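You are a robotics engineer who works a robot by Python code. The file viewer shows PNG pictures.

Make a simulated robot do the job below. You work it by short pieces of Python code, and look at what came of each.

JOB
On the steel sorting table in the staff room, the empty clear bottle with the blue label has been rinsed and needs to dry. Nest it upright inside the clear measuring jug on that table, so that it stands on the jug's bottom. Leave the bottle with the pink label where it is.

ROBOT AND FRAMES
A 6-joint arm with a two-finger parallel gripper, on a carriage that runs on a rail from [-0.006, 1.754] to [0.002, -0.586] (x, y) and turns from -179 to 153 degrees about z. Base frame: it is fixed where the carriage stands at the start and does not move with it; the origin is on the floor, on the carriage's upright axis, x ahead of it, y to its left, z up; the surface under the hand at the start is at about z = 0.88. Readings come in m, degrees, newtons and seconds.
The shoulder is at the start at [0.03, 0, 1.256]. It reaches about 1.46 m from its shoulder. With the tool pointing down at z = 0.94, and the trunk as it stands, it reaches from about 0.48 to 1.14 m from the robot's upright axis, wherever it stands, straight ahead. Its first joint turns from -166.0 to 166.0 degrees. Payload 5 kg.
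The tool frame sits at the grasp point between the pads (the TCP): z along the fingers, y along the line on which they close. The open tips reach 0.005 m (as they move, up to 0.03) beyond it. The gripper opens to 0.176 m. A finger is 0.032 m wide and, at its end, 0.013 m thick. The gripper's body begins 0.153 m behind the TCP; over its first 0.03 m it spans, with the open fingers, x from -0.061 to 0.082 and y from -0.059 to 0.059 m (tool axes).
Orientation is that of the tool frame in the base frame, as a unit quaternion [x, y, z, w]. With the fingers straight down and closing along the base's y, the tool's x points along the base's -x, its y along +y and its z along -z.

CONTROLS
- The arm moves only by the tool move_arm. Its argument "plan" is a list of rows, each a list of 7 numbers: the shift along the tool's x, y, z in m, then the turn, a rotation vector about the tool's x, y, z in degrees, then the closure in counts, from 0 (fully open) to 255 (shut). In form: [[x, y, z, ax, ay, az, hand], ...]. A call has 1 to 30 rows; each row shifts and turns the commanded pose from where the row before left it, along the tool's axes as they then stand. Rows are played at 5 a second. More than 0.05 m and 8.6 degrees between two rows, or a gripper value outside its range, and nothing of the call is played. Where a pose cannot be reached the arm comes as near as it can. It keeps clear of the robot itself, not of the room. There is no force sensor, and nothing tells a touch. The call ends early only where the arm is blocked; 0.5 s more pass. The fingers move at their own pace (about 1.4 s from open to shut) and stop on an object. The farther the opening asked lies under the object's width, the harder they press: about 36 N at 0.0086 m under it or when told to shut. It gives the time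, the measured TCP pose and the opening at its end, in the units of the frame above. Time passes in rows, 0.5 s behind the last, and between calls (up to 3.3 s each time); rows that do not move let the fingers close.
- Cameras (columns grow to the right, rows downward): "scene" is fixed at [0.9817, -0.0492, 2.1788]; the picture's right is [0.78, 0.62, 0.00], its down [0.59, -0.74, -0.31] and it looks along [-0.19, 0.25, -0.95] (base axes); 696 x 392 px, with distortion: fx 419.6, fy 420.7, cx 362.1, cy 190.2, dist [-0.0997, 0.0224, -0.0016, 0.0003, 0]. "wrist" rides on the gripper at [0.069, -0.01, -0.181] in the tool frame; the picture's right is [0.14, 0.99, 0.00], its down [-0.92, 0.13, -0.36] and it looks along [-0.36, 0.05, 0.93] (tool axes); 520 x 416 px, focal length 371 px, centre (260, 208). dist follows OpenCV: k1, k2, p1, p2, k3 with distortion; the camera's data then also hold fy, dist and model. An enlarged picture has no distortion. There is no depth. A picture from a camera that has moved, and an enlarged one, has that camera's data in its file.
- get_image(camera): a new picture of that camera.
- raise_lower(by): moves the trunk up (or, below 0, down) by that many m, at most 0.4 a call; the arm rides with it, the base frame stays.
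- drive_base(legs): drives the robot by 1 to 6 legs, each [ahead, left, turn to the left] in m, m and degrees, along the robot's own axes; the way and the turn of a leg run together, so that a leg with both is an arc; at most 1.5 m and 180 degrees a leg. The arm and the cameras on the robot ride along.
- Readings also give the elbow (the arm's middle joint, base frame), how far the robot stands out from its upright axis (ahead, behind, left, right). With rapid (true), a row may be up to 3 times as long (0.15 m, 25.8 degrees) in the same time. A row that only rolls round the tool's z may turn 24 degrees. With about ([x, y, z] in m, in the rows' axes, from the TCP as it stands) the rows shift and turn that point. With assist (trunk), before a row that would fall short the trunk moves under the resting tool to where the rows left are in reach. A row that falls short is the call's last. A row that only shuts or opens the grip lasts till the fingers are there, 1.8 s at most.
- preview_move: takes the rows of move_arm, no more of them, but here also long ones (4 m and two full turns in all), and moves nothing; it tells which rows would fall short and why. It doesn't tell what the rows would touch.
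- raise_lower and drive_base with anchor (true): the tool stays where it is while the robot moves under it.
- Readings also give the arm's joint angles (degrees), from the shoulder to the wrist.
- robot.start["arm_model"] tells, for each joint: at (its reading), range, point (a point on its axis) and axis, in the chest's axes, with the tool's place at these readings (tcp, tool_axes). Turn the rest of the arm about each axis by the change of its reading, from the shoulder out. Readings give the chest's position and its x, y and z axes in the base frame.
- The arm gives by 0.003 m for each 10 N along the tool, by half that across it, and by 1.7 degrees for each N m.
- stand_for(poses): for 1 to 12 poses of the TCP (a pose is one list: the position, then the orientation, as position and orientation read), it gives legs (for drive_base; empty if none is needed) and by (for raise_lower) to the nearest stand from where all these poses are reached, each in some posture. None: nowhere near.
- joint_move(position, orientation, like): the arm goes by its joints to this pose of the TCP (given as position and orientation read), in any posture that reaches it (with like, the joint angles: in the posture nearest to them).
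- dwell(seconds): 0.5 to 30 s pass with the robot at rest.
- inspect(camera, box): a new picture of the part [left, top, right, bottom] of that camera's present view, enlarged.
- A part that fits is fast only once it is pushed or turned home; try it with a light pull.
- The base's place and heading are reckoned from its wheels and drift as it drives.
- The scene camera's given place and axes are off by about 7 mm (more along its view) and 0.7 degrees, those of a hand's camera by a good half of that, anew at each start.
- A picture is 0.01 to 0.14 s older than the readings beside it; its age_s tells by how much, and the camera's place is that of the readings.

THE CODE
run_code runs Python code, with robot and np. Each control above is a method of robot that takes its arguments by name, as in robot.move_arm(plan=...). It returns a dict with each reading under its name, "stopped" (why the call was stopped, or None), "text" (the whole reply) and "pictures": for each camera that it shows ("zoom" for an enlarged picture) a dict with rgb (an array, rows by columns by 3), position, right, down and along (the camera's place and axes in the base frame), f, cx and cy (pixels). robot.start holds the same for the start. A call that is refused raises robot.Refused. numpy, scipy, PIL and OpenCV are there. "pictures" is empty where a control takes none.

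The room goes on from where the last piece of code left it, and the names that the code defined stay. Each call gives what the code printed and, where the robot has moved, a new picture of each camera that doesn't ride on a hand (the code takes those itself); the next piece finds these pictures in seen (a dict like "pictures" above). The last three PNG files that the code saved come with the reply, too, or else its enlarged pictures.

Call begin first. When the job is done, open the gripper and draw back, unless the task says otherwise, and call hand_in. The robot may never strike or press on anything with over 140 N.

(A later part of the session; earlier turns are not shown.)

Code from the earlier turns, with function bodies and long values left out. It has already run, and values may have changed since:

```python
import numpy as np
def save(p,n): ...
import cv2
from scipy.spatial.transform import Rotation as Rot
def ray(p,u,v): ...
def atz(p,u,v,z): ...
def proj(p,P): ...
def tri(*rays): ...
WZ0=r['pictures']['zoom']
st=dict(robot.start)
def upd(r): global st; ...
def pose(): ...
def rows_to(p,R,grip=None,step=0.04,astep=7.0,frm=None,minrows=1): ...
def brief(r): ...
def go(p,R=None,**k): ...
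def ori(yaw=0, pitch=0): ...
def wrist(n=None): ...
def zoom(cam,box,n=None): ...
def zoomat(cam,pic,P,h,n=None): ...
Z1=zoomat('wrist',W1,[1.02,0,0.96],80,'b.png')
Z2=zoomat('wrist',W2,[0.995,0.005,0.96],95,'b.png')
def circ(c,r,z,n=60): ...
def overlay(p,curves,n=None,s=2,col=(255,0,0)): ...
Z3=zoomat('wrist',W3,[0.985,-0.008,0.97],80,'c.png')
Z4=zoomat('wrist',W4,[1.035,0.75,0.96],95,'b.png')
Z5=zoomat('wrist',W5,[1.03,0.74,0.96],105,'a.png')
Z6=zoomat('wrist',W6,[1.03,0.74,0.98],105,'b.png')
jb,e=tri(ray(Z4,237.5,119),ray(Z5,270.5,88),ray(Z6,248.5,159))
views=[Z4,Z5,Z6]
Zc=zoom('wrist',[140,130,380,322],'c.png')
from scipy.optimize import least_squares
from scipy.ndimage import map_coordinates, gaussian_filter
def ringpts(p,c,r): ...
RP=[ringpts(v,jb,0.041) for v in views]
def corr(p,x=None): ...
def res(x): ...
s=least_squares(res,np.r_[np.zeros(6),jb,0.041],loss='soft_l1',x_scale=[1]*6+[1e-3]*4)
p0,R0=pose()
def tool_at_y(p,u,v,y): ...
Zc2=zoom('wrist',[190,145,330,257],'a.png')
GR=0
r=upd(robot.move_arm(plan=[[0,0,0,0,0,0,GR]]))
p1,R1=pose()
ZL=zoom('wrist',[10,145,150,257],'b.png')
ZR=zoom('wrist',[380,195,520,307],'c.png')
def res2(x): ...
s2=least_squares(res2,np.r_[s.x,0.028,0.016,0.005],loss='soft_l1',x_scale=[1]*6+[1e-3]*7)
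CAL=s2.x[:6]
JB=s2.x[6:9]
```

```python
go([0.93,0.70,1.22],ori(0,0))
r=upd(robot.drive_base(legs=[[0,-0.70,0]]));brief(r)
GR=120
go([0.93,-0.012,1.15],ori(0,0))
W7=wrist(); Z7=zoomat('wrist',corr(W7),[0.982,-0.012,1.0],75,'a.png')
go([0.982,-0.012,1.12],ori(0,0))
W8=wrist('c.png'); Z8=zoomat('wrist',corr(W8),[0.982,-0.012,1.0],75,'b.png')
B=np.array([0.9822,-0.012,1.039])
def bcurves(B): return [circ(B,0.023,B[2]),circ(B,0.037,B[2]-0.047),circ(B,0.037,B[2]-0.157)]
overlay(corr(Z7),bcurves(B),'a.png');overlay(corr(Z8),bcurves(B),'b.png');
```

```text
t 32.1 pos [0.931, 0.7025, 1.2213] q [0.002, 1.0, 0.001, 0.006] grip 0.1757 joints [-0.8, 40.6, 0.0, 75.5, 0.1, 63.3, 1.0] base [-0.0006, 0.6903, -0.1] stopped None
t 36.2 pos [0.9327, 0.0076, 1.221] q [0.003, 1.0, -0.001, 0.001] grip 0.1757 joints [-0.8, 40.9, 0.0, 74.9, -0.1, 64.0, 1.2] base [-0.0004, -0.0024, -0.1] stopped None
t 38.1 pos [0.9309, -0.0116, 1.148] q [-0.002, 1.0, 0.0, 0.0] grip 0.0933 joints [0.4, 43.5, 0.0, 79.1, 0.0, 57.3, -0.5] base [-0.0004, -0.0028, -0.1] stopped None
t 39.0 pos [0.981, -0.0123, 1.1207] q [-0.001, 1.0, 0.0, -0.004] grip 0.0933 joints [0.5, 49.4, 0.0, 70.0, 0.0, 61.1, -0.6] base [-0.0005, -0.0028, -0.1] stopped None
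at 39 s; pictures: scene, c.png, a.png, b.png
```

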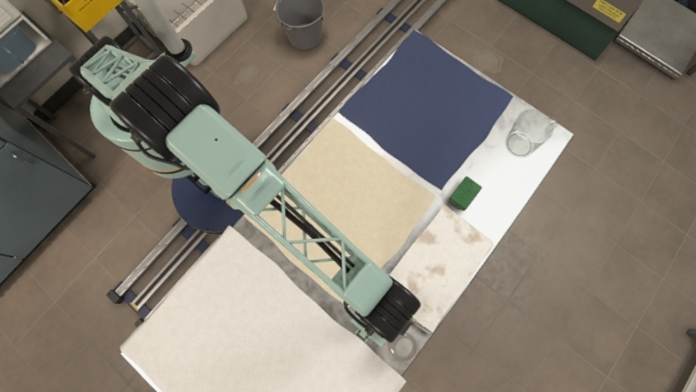

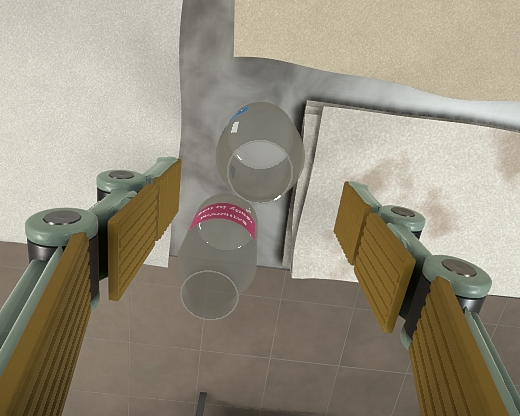

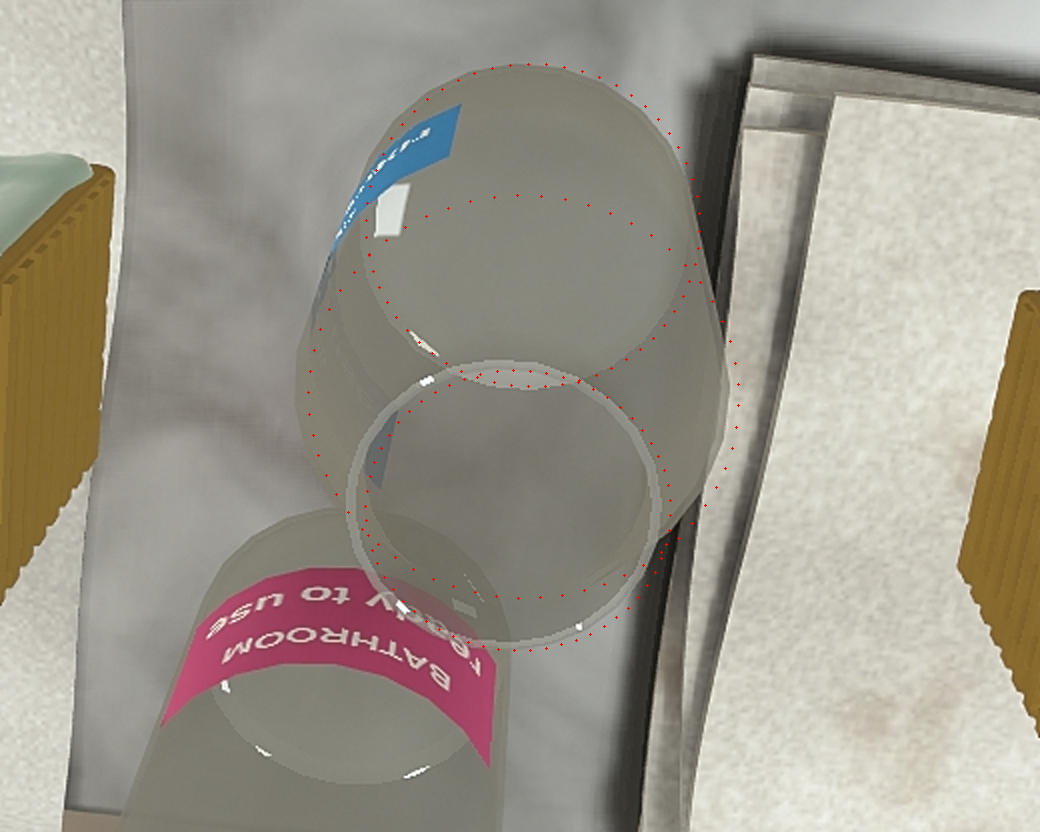

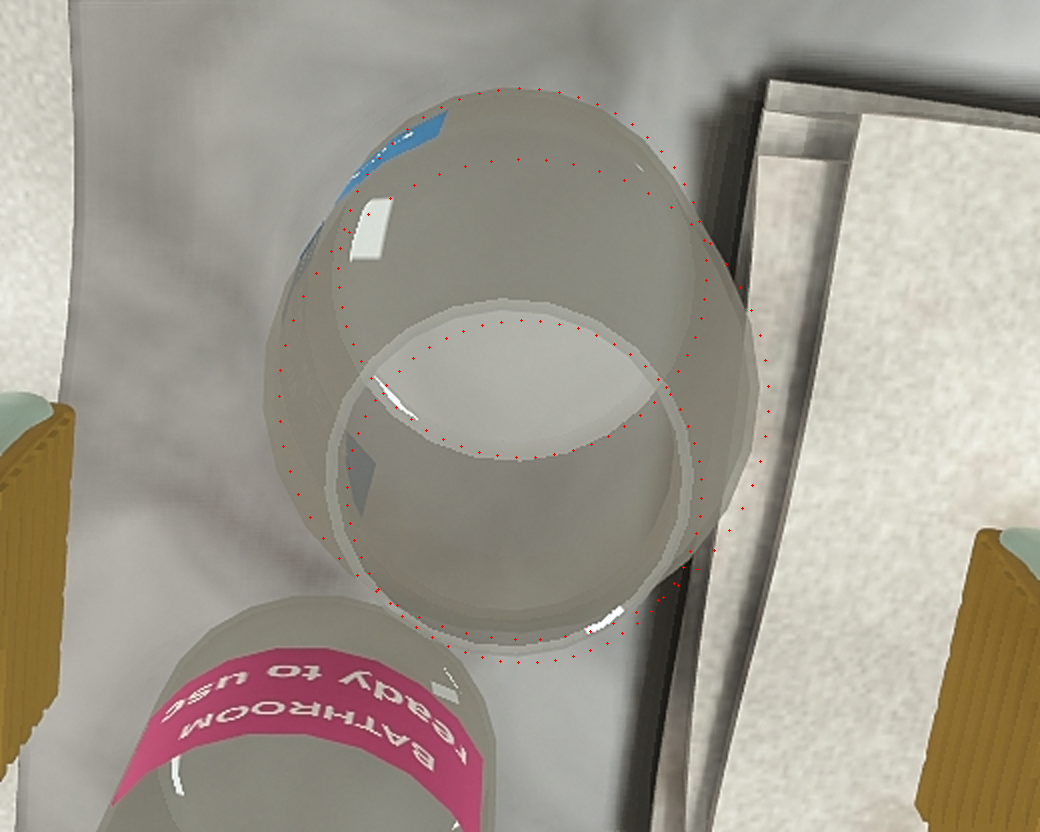

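```python
X,e=tri(ray(corr(Z7),252,252),ray(corr(Z8),255,238.5));print(X,e)
B=(atz(corr(Z7),252,252,1.040)+atz(corr(Z8),255,238.5,1.040))/2;print(B)
GR=150
go([B[0],B[1],1.085],ori(0,0),step=0.02)
go([B[0],B[1],1.053],ori(0,0),step=0.01)
W9=wrist('a.png'); Z9=zoom('wrist',[140,110,380,302],'b.png')
```

```text
[ 0.978  -0.0144  1.0459] [2.4088183682859613e-05, 2.4088183682871885e-05]
[ 0.9801 -0.0142  1.04  ]
t 40.0 pos [0.9808, -0.0152, 1.0863] q [0.004, 1.0, -0.001, 0.003] grip 0.0718 joints [0.5, 50.4, 0.0, 72.5, -0.2, 56.8, 0.0] base [-0.0004, -0.0028, -0.1] stopped None
t 41.4 pos [0.9802, -0.0124, 1.0513] q [-0.001, 1.0, 0.001, -0.001] grip 0.0718 joints [0.5, 52.2, 0.0, 73.1, 0.2, 54.9, -0.8] base [-0.0005, -0.0028, -0.1] stopped None
at 41 s; pictures: scene, a.png, b.png
```

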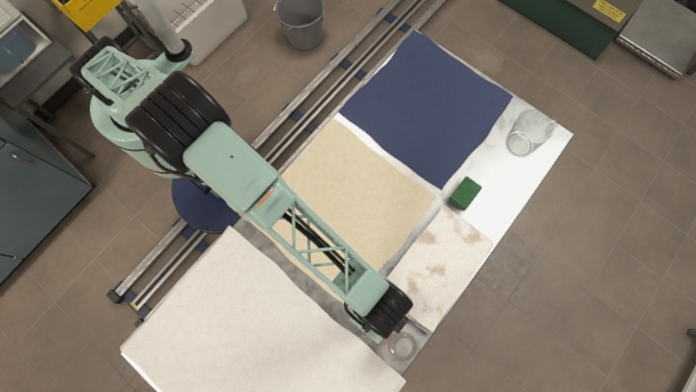

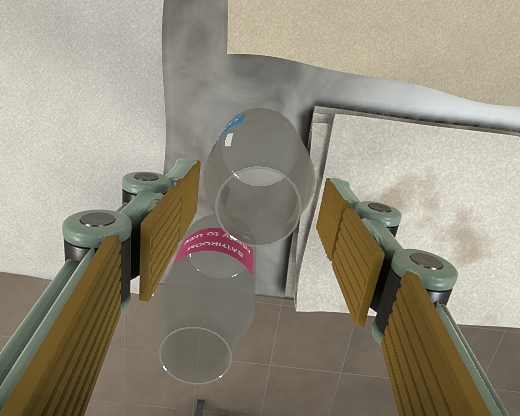

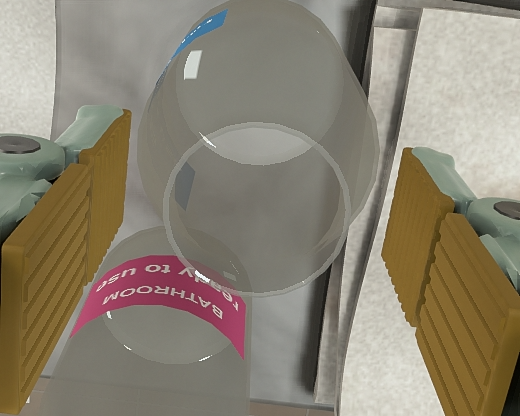

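```python
p,R=pose()
for z in (1.036,1.04,1.044):
    X=atz(corr(Z9),258,209,z); print(X,R.inv().apply(X-p),'dia',[w/Z['f']*np.dot(atz(corr(Z),*c,z)-corr(Z)['position'],Z['along']) for Z,c,w in((Z9,(258,209),189),(Z8,(255,238.5),184),(Z7,(252,252),158),(Z2,(210,345),92),(Z1,(233.5,274),105))])
print(tri(ray(corr(Z7),252,252),ray(corr(Z8),255,238.5),ray(corr(Z9),258,209)))
```

```text
[ 0.9805 -0.0141  1.036 ] [-0.0003 -0.0017  0.0153] dia [np.float64(0.04782894951793242), np.float64(0.04818602243241042), np.float64(0.048095055198804665), np.float64(0.04863346060805559), np.float64(0.048452685439667166)]
[ 0.979  -0.0143  1.04  ] [ 0.0012 -0.0019  0.0113] dia [np.float64(0.046820272262736204), np.float64(0.047444073725382445), np.float64(0.04742579358107765), np.float64(0.04733628109091847), np.float64(0.047838902696736255)]
[ 0.9774 -0.0145  1.044 ] [ 0.0028 -0.0021  0.0073] dia [np.float64(0.045811595007539986), np.float64(0.04670212501835447), np.float64(0.04675653196335063), np.float64(0.04603910157378136), np.float64(0.04722511995380535)]
(array([ 0.9784, -0.0144,  1.0436]), [0.0005320279005899359, 0.00024030923596518177, 0.0007613500060856073])
at 41 s; pictures: none, as the robot has not moved
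```

```python
go([0.9795,-0.0143,1.0525],ori(0,0))
GR=178
r=upd(robot.move_arm(plan=[[0,0,0,0,0,0,GR]]));brief(r)
GR=198
r=upd(robot.move_arm(plan=[[0,0,0,0,0,0,GR],[0,0,0,0,0,0,GR]]));brief(r)
W10=wrist('a.png'); Z10=zoom('wrist',[140,100,380,292],'b.png'); Pg=pose()
```

```text
t 42.0 pos [0.9799, -0.0147, 1.0543] q [-0.001, 1.0, 0.001, 0.0] grip 0.0718 joints [0.6, 52.0, 0.0, 73.4, 0.1, 54.6, -0.8] base [-0.0004, -0.0028, -0.1] stopped None
t 42.5 pos [0.9799, -0.0148, 1.0542] q [-0.001, 1.0, 0.001, -0.001] grip 0.0528 joints [0.6, 52.0, 0.0, 73.3, 0.1, 54.6, -0.8] base [-0.0005, -0.0028, -0.1] stopped None
t 43.3 pos [0.9798, -0.0148, 1.0542] q [-0.001, 1.0, 0.001, -0.001] grip 0.0467 joints [0.6, 52.0, 0.0, 73.3, 0.0, 54.6, -0.8] base [-0.0005, -0.0028, -0.1] stopped None
at 43 s; pictures: scene, a.png, b.png
```

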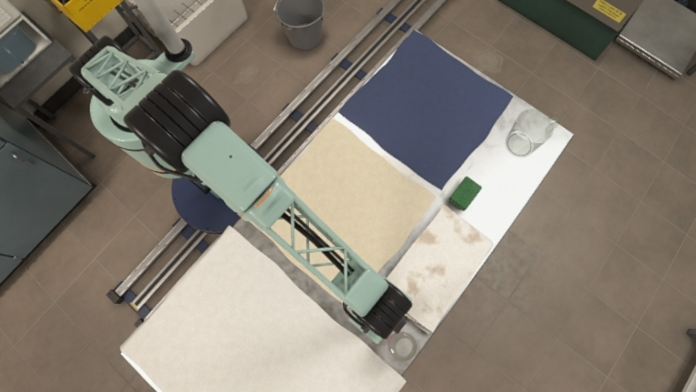

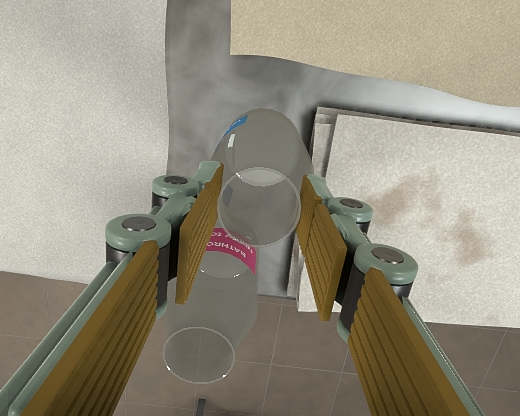

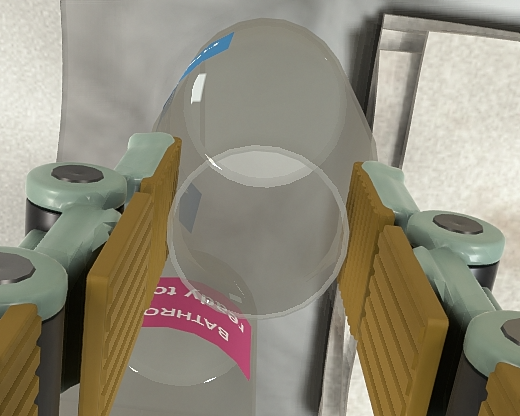

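```python
p,R=pose()
go(p+[0,0,0.04],R,step=0.008)
W11=wrist('a.png'); Z11=zoom('wrist',[140,100,380,292],'b.png')
```

```text
t 45.0 pos [0.9775, -0.0138, 1.0945] q [-0.001, 1.0, 0.001, 0.0] grip 0.0467 joints [0.5, 50.0, 0.0, 72.2, 0.0, 57.7, -0.7] base [-0.0005, -0.0028, -0.1] stopped None
at 45 s; pictures: scene, a.png, b.png
```

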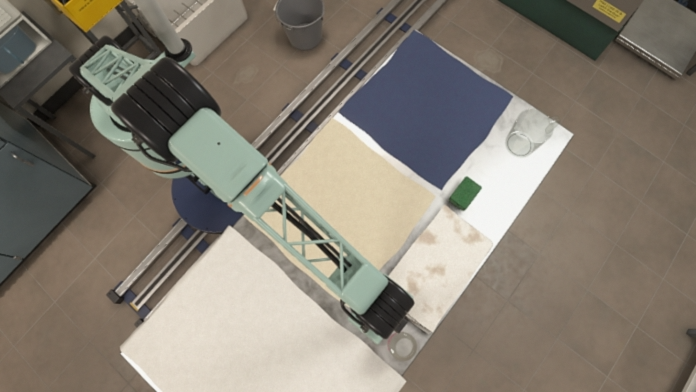

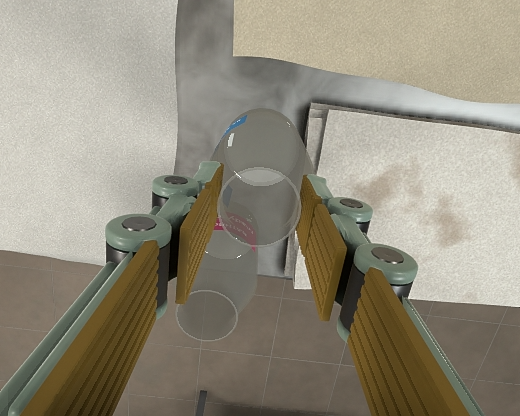

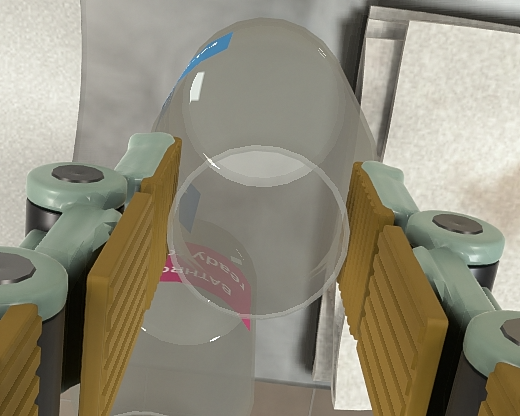

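```python
go([0.975,-0.014,1.25],ori(0,0),step=0.02)
go([0.93,-0.014,1.25],ori(0,0),step=0.02)
r=upd(robot.drive_base(legs=[[0,0.73,0]]));brief(r)
W12=wrist('a.png'); Z12=zoom('wrist',[140,100,380,292],'b.png')
```

```text
t 47.0 pos [0.9765, -0.0143, 1.2494] q [-0.001, 1.0, 0.001, -0.001] grip 0.0467 joints [0.6, 44.3, 0.0, 64.3, 0.0, 71.4, -0.8] base [-0.0004, -0.0028, -0.1] stopped None
t 48.1 pos [0.9298, -0.0136, 1.2497] q [0.004, 1.0, -0.003, 0.004] grip 0.0467 joints [0.5, 39.5, 0.0, 73.8, -0.3, 66.3, 0.1] base [-0.0004, -0.0028, -0.1] stopped None
t 52.1 pos [0.9285, 0.7091, 1.2505] q [0.005, 1.0, -0.004, 0.002] grip 0.0467 joints [0.4, 39.7, 0.0, 73.6, -0.5, 66.6, 0.1] base [-0.0013, 0.7214, -0.1] stopped None
at 52 s; pictures: scene, a.png, b.png
```

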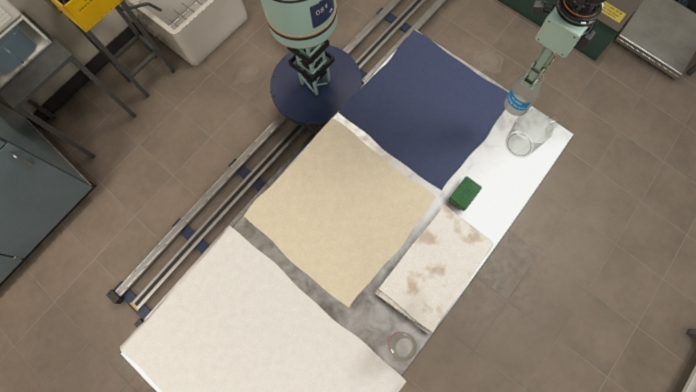

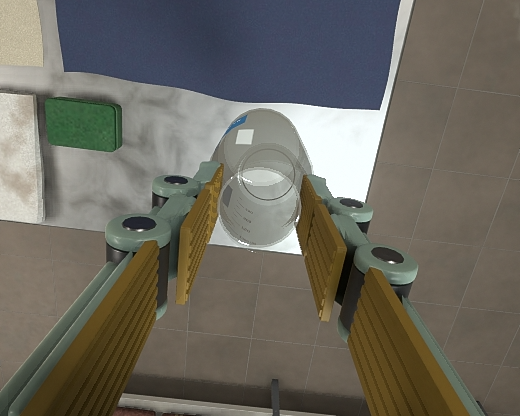

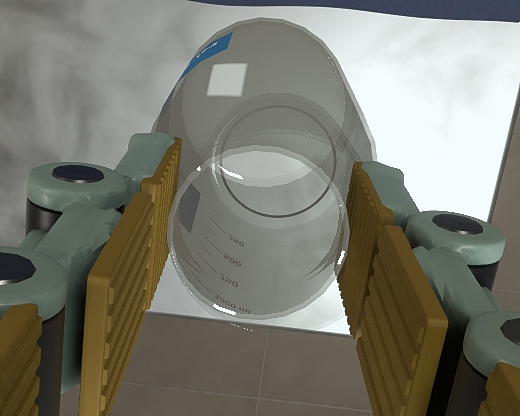

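```python
J=atz(corr(Z12),277.5,161,JB[2]);print('jug',J, 'before',JB)
# bottle's base in the tool frame
bb=Pg[1].inv().apply(atz(corr(Z10),263,102,0.882)-Pg[0]);print('base in tool',bb)
go([J[0],J[1],1.24],ori(0,0),step=0.02)
W13=wrist('a.png'); Z13=zoom('wrist',[160,50,360,210],'b.png')
ZS=zoom('scene',[470,60,610,180],'c.png')
```

```text
jug [1.014  0.7282 0.8784] before [1.0147 0.7263 0.8784]
base in tool [-0.0008  0.0006  0.1722]
t 53.5 pos [1.0141, 0.7287, 1.2397] q [0.001, 1.0, -0.001, -0.002] grip 0.0467 joints [-0.7, 49.1, 0.0, 55.4, -0.2, 75.6, 0.6] base [-0.0013, 0.7212, -0.1] stopped None
at 53 s; pictures: scene, a.png, b.png, c.png
```

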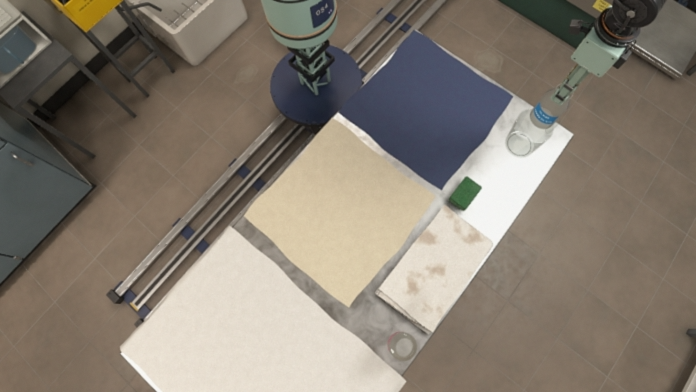

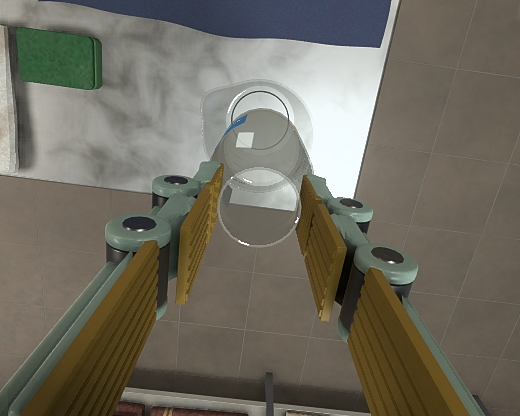

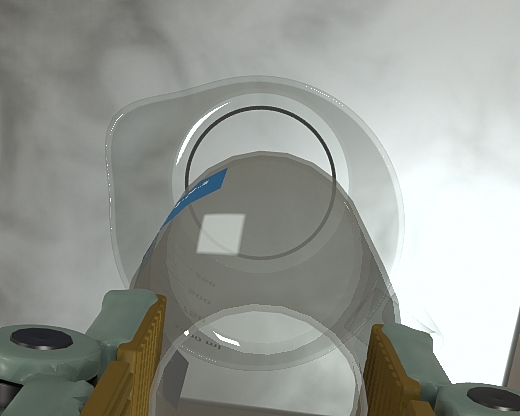

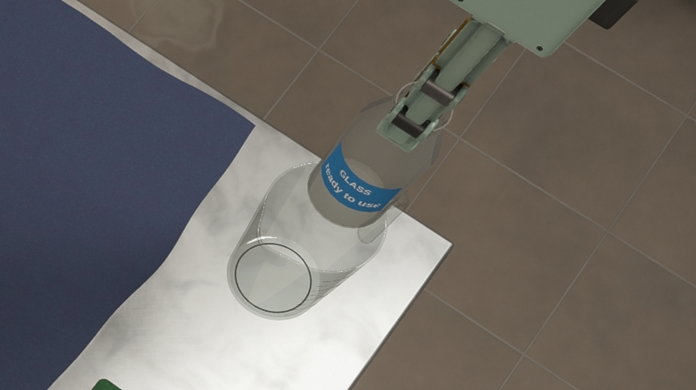

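```python
J=atz(corr(Z13),261,182.5,JB[2]);print('jug',J)
go([J[0]-0.0005,J[1]-0.0005,1.16],ori(0,0),step=0.01)
go([J[0]-0.0005,J[1]-0.0005,1.085],ori(0,0),step=0.01)
W14=wrist(); Z14=zoom('wrist',[140,70,380,262],'b.png')
ZS=zoom('scene',[480,80,590,170],'c.png')
```

```text
jug [1.0161 0.7275 0.8784]
t 55.4 pos [1.016, 0.7263, 1.1602] q [0.001, 1.0, 0.003, 0.001] grip 0.0467 joints [-0.5, 51.1, 0.0, 61.1, 0.3, 67.6, 0.2] base [-0.0013, 0.7212, -0.1] stopped None
t 57.4 pos [1.016, 0.7274, 1.0839] q [0.001, 1.0, -0.001, 0.005] grip 0.0467 joints [-0.6, 53.8, 0.0, 64.9, -0.2, 60.8, 0.5] base [-0.0013, 0.7212, -0.1] stopped None
at 57 s; pictures: scene, b.png, c.png
```

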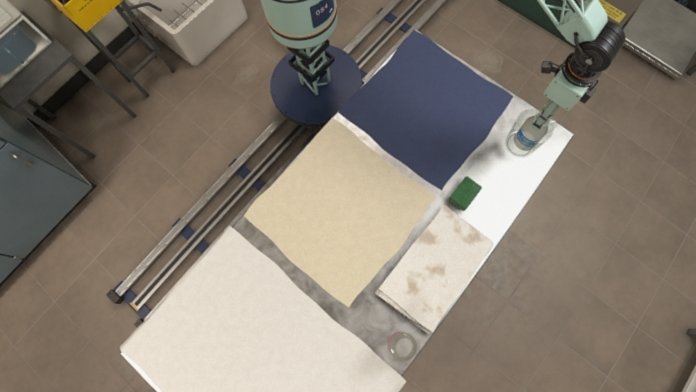

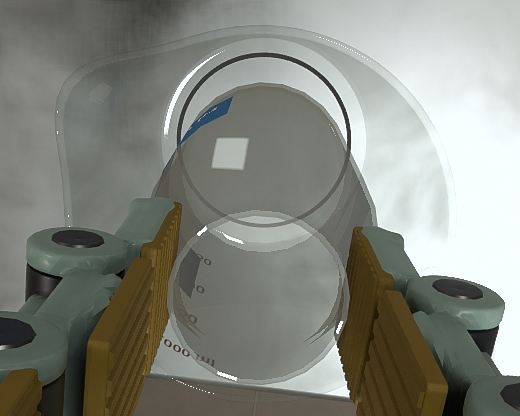

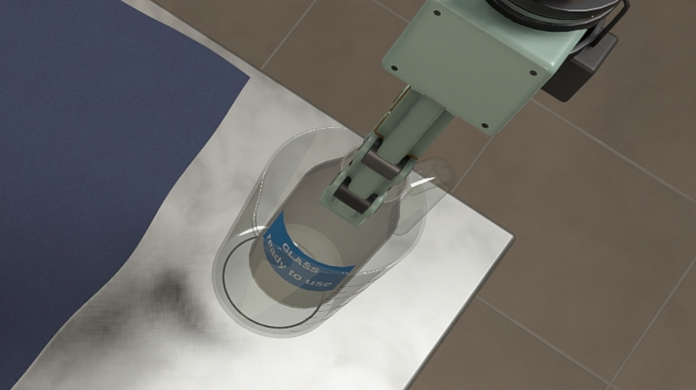

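```python
p,R=pose()
J=atz(corr(Z14),265,140,JB[2]);print('jug',J,'bottle base',p+R.apply(bb))
go([J[0],J[1],1.068],ori(0,0),step=0.005)
def ringz():
    Z=zoom('wrist',[200,90,320,186]); return Z
def shift(a,b,box):
    l,t,r_,bt=box
    A=cv2.cvtColor(a['rgb'],cv2.COLOR_RGB2GRAY).astype(np.float32)[t:bt,l:r_];Bq=cv2.cvtColor(b['rgb'],cv2.COLOR_RGB2GRAY).astype(np.float32)[t:bt,l:r_]
    return np.round(cv2.phaseCorrelate(A,Bq,cv2.createHanningWindow(A.shape[::-1],cv2.CV_32F))[0],2)
log=[(pose(),ringz())]
for i in range(3):
    r=upd(robot.move_arm(plan=[[0,0,0.002,0,0,0,GR]]));brief(r);log.append((pose(),ringz()))
save(log[0][1],'a.png');save(log[-1][1],'b.png')
ZS=zoom('scene',[490,105,560,165],'c.png')
```

```text
jug [1.0118 0.7242 0.8784] bottle base [1.0186 0.7277 0.9117]
t 58.6 pos [1.0112, 0.7228, 1.0681] q [-0.004, 1.0, -0.001, -0.002] grip 0.0467 joints [-0.4, 54.4, 0.0, 65.7, -0.1, 60.1, -0.3] base [-0.0013, 0.7212, -0.1] stopped None
t 59.2 pos [1.0111, 0.7233, 1.0659] q [-0.004, 1.0, -0.001, -0.002] grip 0.0467 joints [-0.4, 54.5, 0.0, 65.7, -0.1, 60.0, -0.2] base [-0.0013, 0.7212, -0.1] stopped None
t 59.7 pos [1.0107, 0.7224, 1.0654] q [-0.004, 1.0, -0.001, -0.002] grip 0.0467 joints [-0.4, 54.5, 0.0, 65.8, -0.1, 59.9, -0.2] base [-0.0013, 0.7212, -0.1] stopped None
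t 60.1 pos [1.0104, 0.7235, 1.0622] q [-0.004, 1.0, -0.001, -0.002] grip 0.0467 joints [-0.4, 54.6, 0.0, 65.8, -0.1, 59.8, -0.2] base [-0.0013, 0.7212, -0.1] stopped None
at 60 s; pictures: scene, a.png, b.png, c.png
```

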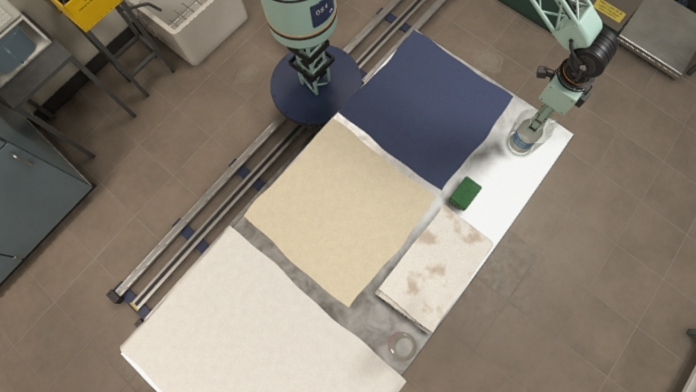

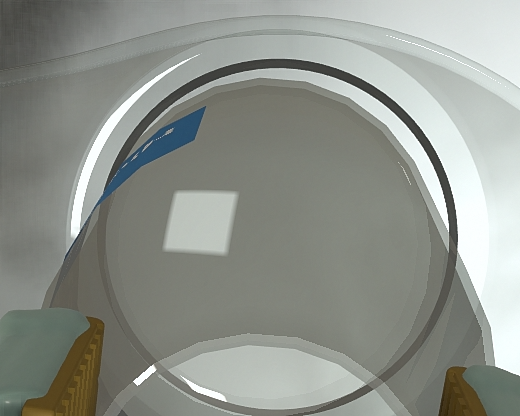

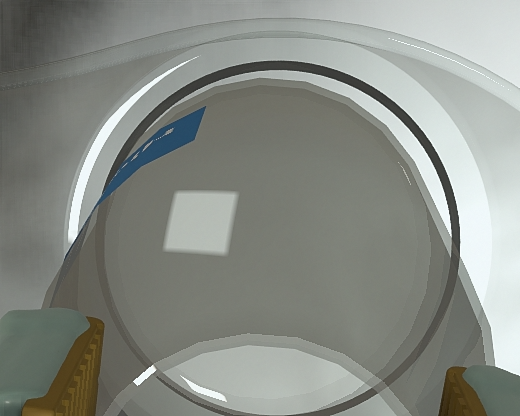

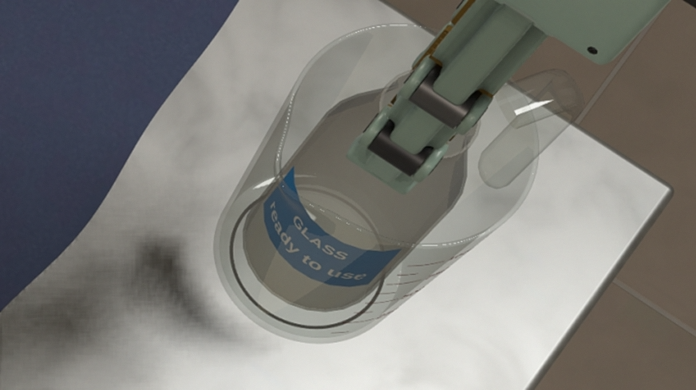

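```python
def ringfit(Z,c=(279,240),r=177):
    g=gaussian_filter(Z['rgb'].astype(float).mean(2),1.5);P=[]
    for a in np.radians(np.r_[np.arange(-125,-5,4),np.arange(0,50,4),np.arange(140,180,4)]):
        rr=np.arange(r-14,r+14,0.1);v=map_coordinates(g,[c[1]+rr*np.sin(a),c[0]+rr*np.cos(a)],order=3);i=np.argmin(v)
        if 5<i<len(rr)-5:P.append([c[0]+rr[i]*np.cos(a),c[1]+rr[i]*np.sin(a)])
    P=np.array(P);f=least_squares(lambda x:np.hypot(*(P-x[:2]).T)-x[2],[*c,r],loss='cauchy');return np.round(f.x,2)
for (p,R),Z in log: print(p[2],ringfit(Z),shift(log[0][1],Z,(140,100,260,270)))
r=upd(robot.move_arm(plan=[[0,0.002,0,0,0,0,GR]]));log.append((pose(),ringz()));print(st['position'],ringfit(log[-1][1],(272,240)),shift(log[0][1],log[-1][1],(140,100,260,270)))
for i in range(3):
    r=upd(robot.move_arm(plan=[[0,0,0.0015,0,0,0,GR]]));log.append((pose(),ringz()))
    print(st['position'],st['orientation'],st['grip_width'],st['stopped'],ringfit(log[-1][1],(272,242),179),shift(log[0][1],log[-1][1],(140,100,260,270)))
save(log[-1][1],'b.png')
ZS=zoom('scene',[490,105,560,165],'c.png')
```

```text
1.0681 [276.23 238.96 176.72] [-0. -0.]
1.0659 [276.57 239.48 177.21] [ 0.02 -0.01]
1.0654 [276.55 241.78 178.07] [0.04 0.06]
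1.0622 [276.7  242.73 178.53] [0.04 0.09]
[1.0116, 0.7254, 1.0618] [269.9  240.7  178.16] [-0.01  0.05]
[1.0097, 0.7255, 1.0613] [-0.004, 1.0, -0.001, -0.002] 0.0467 None [268.66 241.35 178.66] [0.01 0.08]
[1.0111, 0.7264, 1.0596] [-0.004, 1.0, -0.001, -0.002] 0.0467 None [264.8  245.08 179.47] [-0.02  0.01]
[1.0101, 0.7265, 1.0584] [-0.004, 1.0, 0.0, -0.002] 0.0467 None [266.27 248.92 179.95] [0.06 0.02]
at 62 s; pictures: scene, b.png, c.png
```

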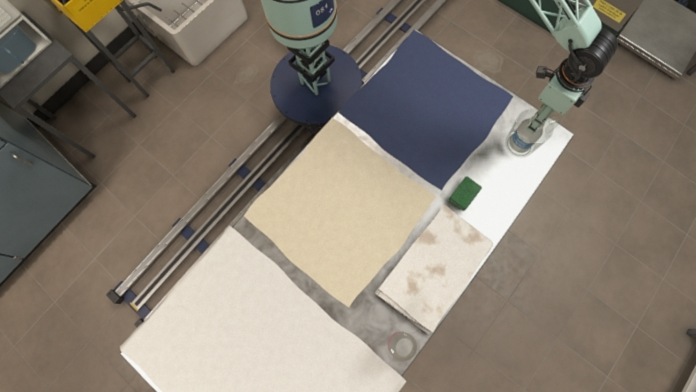

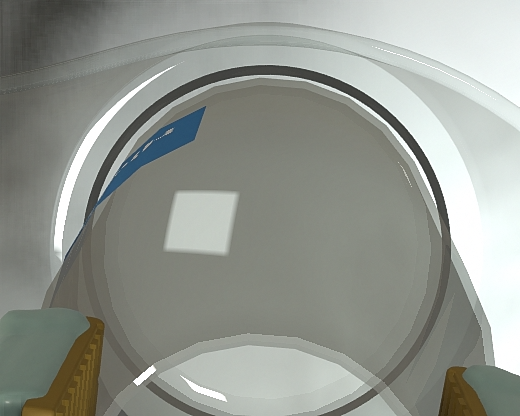

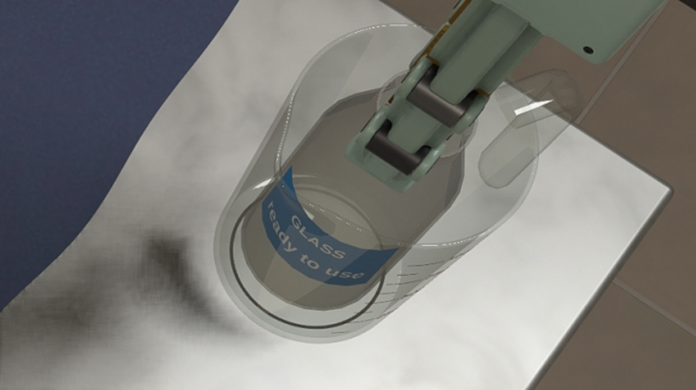

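```python
for i in range(1):
    r=upd(robot.move_arm(plan=[[0,0,0.0015,0,0,0,GR]]));log.append((pose(),ringz()))
    print(st['position'],st['orientation'],st['grip_width'],st['stopped'],ringfit(log[-1][1],(267,248),180),shift(log[0][1],log[-1][1],(140,100,260,270)))
save(log[-1][1],'b.png')
```

```text
[1.0099, 0.7254, 1.0577] [-0.004, 1.0, -0.001, -0.002] 0.0467 None [264.99 248.62 180.93] [0.03 0.12]
at 63 s; pictures: scene, b.png
```

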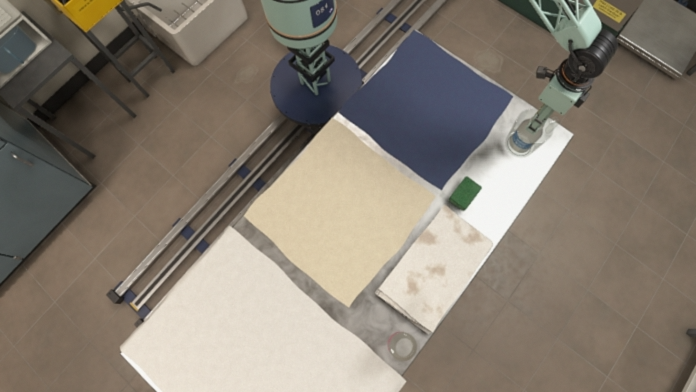

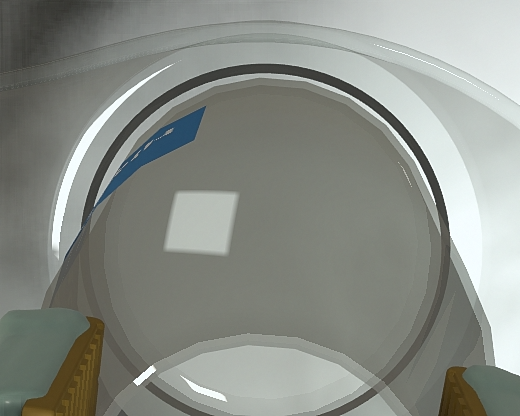

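```python
prev=180.93
for i in range(2):
    r=upd(robot.move_arm(plan=[[0,0,0.0015,0,0,0,GR]]));log.append((pose(),ringz()))
    f=ringfit(log[-1][1],(266,249),181);sh=shift(log[0][1],log[-1][1],(140,100,260,270))
    print(st['position'],st['orientation'],st['grip_width'],st['stopped'],f,sh)
    if f[2]-prev<0.25 or np.abs(sh).max()>0.6: break
    prev=f[2]
save(log[-1][1],'b.png')
```

```text
[1.0102, 0.7256, 1.056] [-0.004, 1.0, -0.001, -0.002] 0.0467 None [263.93 250.93 181.82] [0.08 0.15]
[1.0101, 0.7257, 1.0559] [-0.004, 1.0, -0.001, -0.001] 0.0461 None [258.45 254.57 188.15] [-0.02  0.02]
at 64 s; pictures: scene, b.png
```

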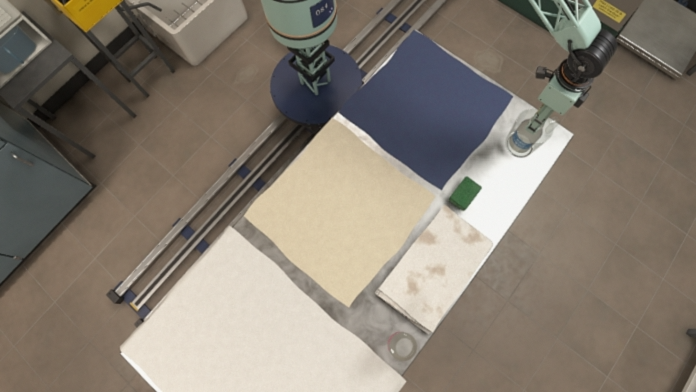

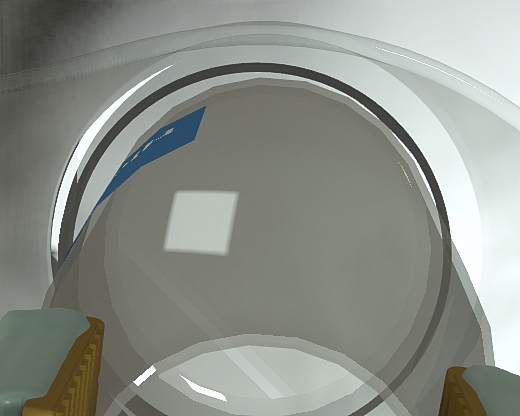

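```python
r=upd(robot.move_arm(plan=[[0,0,-0.0008,0,0,0,GR]]));brief(r)
save(ringz(),'a.png')
for GR in (186,176,160):
    r=upd(robot.move_arm(plan=[[0,0,0,0,0,0,GR]]));brief(r)
save(ringz(),'b.png')
W15=wrist('c.png')
```

```text
t 64.2 pos [1.0102, 0.7254, 1.0559] q [-0.005, 1.0, 0.0, -0.002] grip 0.0461 joints [-0.5, 54.8, 0.0, 66.2, 0.0, 59.1, -0.2] base [-0.0013, 0.7212, -0.1] stopped None
t 65.1 pos [1.0093, 0.7275, 1.0555] q [-0.005, 1.0, -0.003, -0.004] grip 0.049 joints [-0.6, 55.1, 0.0, 65.8, -0.4, 59.6, 0.2] base [-0.0013, 0.7212, -0.1] stopped None
t 65.7 pos [1.0103, 0.7256, 1.0554] q [-0.005, 1.0, -0.003, -0.004] grip 0.0545 joints [-0.6, 55.1, 0.0, 65.7, -0.4, 59.8, 0.1] base [-0.0013, 0.7212, -0.1] stopped None
t 66.3 pos [1.0103, 0.7256, 1.0554] q [-0.005, 1.0, -0.003, -0.004] grip 0.0652 joints [-0.6, 55.1, 0.0, 65.7, -0.4, 59.8, 0.1] base [-0.0013, 0.7212, -0.1] stopped None
at 66 s; pictures: scene, a.png, b.png, c.png
```

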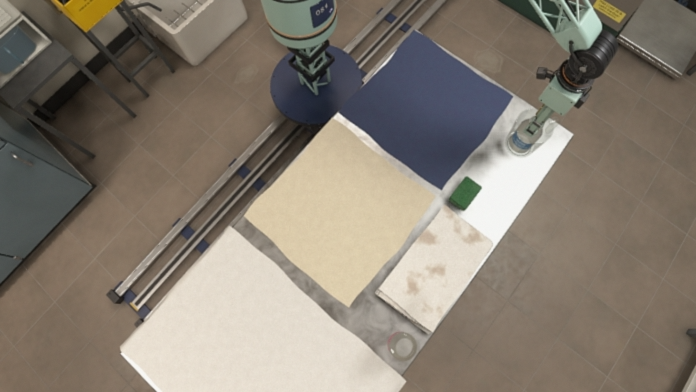

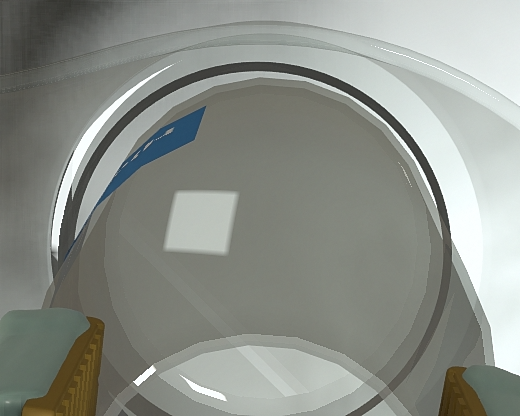

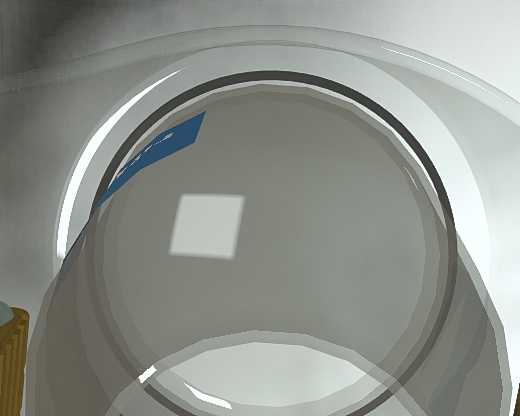

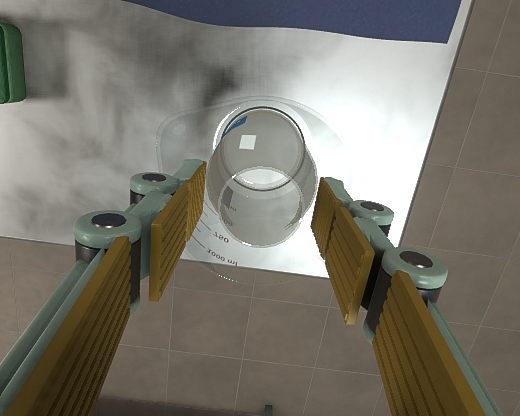

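```python
p,R=pose()
go(p+[0,0,0.13],R,step=0.012)
GR=0
r=upd(robot.move_arm(plan=[[0,0,0,0,0,0,GR]]))
W16=wrist(); Z16=zoomat('wrist',corr(W16),[1.013,0.726,0.96],85,'a.png')
go([0.88,0.68,1.21],ori(0,10))
go([0.83,0.62,1.13],ori(30,42))
W17=wrist(); Z17=zoomat('wrist',corr(W17),[1.013,0.726,0.96],100,'b.png')
ZS=zoom('scene',[480,85,590,185],'c.png')
```

```text
t 69.0 pos [1.0099, 0.7239, 1.1836] q [-0.005, 1.0, -0.003, -0.004] grip 0.0656 joints [-0.5, 50.2, 0.0, 60.1, -0.3, 70.3, 0.0] base [-0.0013, 0.7212, -0.1] stopped None
t 71.8 pos [0.8791, 0.6835, 1.2098] q [0.004, 0.996, 0.001, 0.089] grip 0.1761 joints [2.6, 32.5, 0.0, 93.8, 0.9, 43.5, -2.9] base [-0.0014, 0.7212, -0.1] stopped None
t 74.2 pos [0.8305, 0.617, 1.1292] q [-0.242, 0.902, 0.096, 0.345] grip 0.1761 joints [19.3, 33.2, 0.0, 119.7, 94.9, 31.1, -136.8] base [-0.0013, 0.7212, -0.1] stopped None
at 74 s; pictures: scene, a.png, b.png, c.png
```

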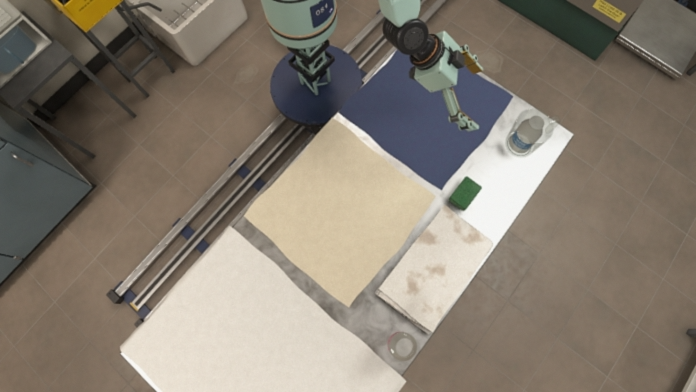

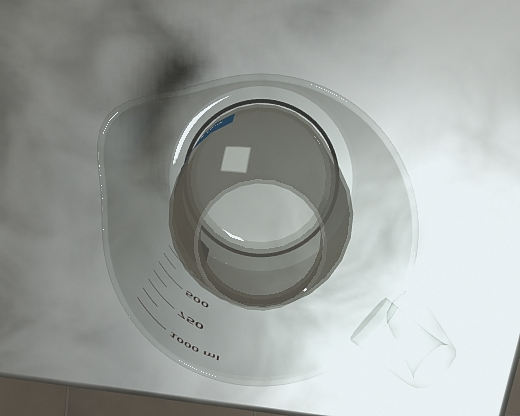

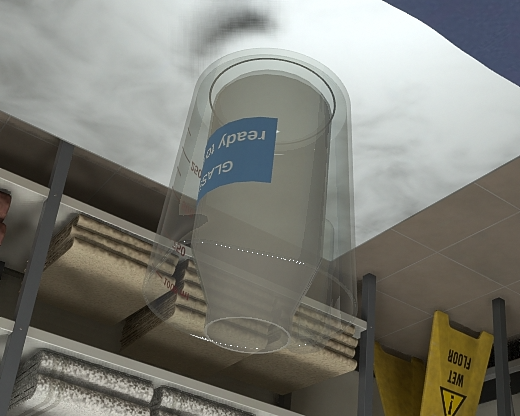

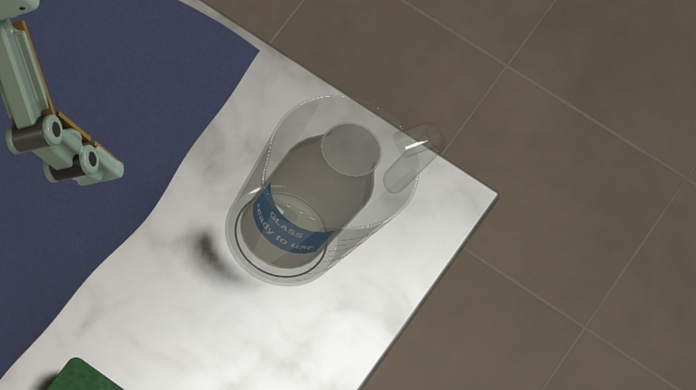

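```python
print('mouth',tri(ray(corr(Z16),260,245),ray(corr(Z17),247,335)))
print('ring',tri(ray(corr(Z16),262,178),ray(corr(Z17),272,102)))
go([0.70,0.68,1.30],ori(0,0))
r=upd(robot.dwell(seconds=3));brief(r)
zoom('scene',[480,85,590,185],'a.png');zoom('scene',[340,280,450,385],'b.png');
```

```text
mouth (array([1.0109, 0.7247, 1.0426]), [0.0006277050755114968, 0.0006277050755115016])
ring (array([1.0129, 0.726 , 0.8786]), [0.0006150555677396138, 0.0006150555677395416])
t 76.5 pos [0.7015, 0.681, 1.3012] q [0.001, 1.0, -0.002, 0.006] grip 0.1761 joints [3.1, 18.9, 0.0, 104.6, -0.3, 55.8, -2.8] base [-0.0013, 0.7212, -0.1] stopped None
t 79.5 pos [0.7016, 0.6811, 1.3007] q [0.002, 1.0, -0.001, 0.003] grip 0.1761 joints [3.1, 19.1, 0.0, 104.3, -0.2, 56.3, -3.1] base [-0.0013, 0.7212, -0.1] stopped None
at 79 s; pictures: scene, a.png, b.png
```

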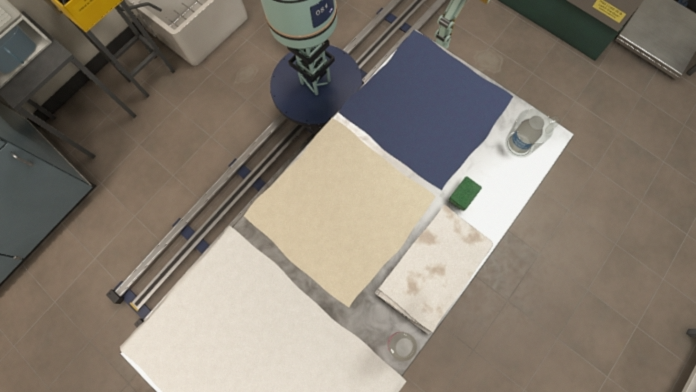

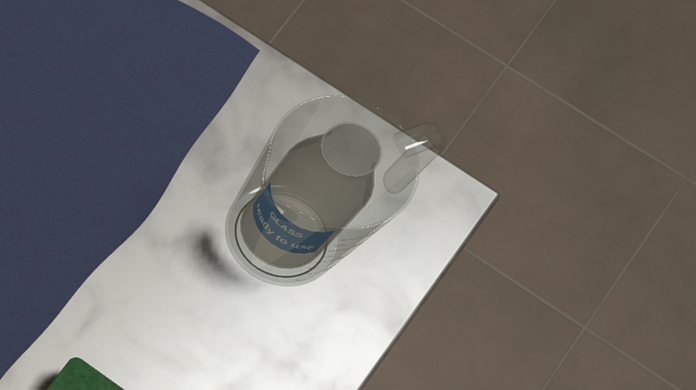

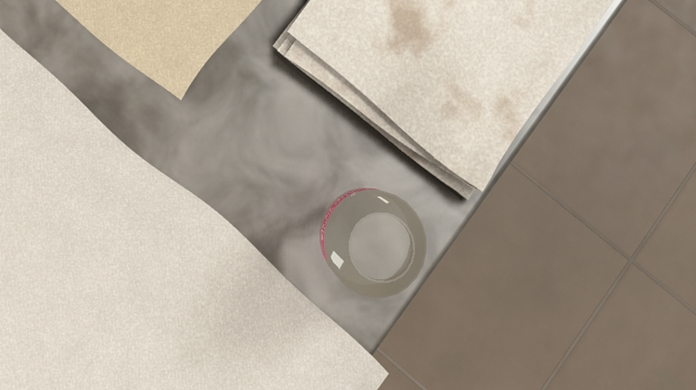

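Request:
hand_in()

```text
Handed in.
```

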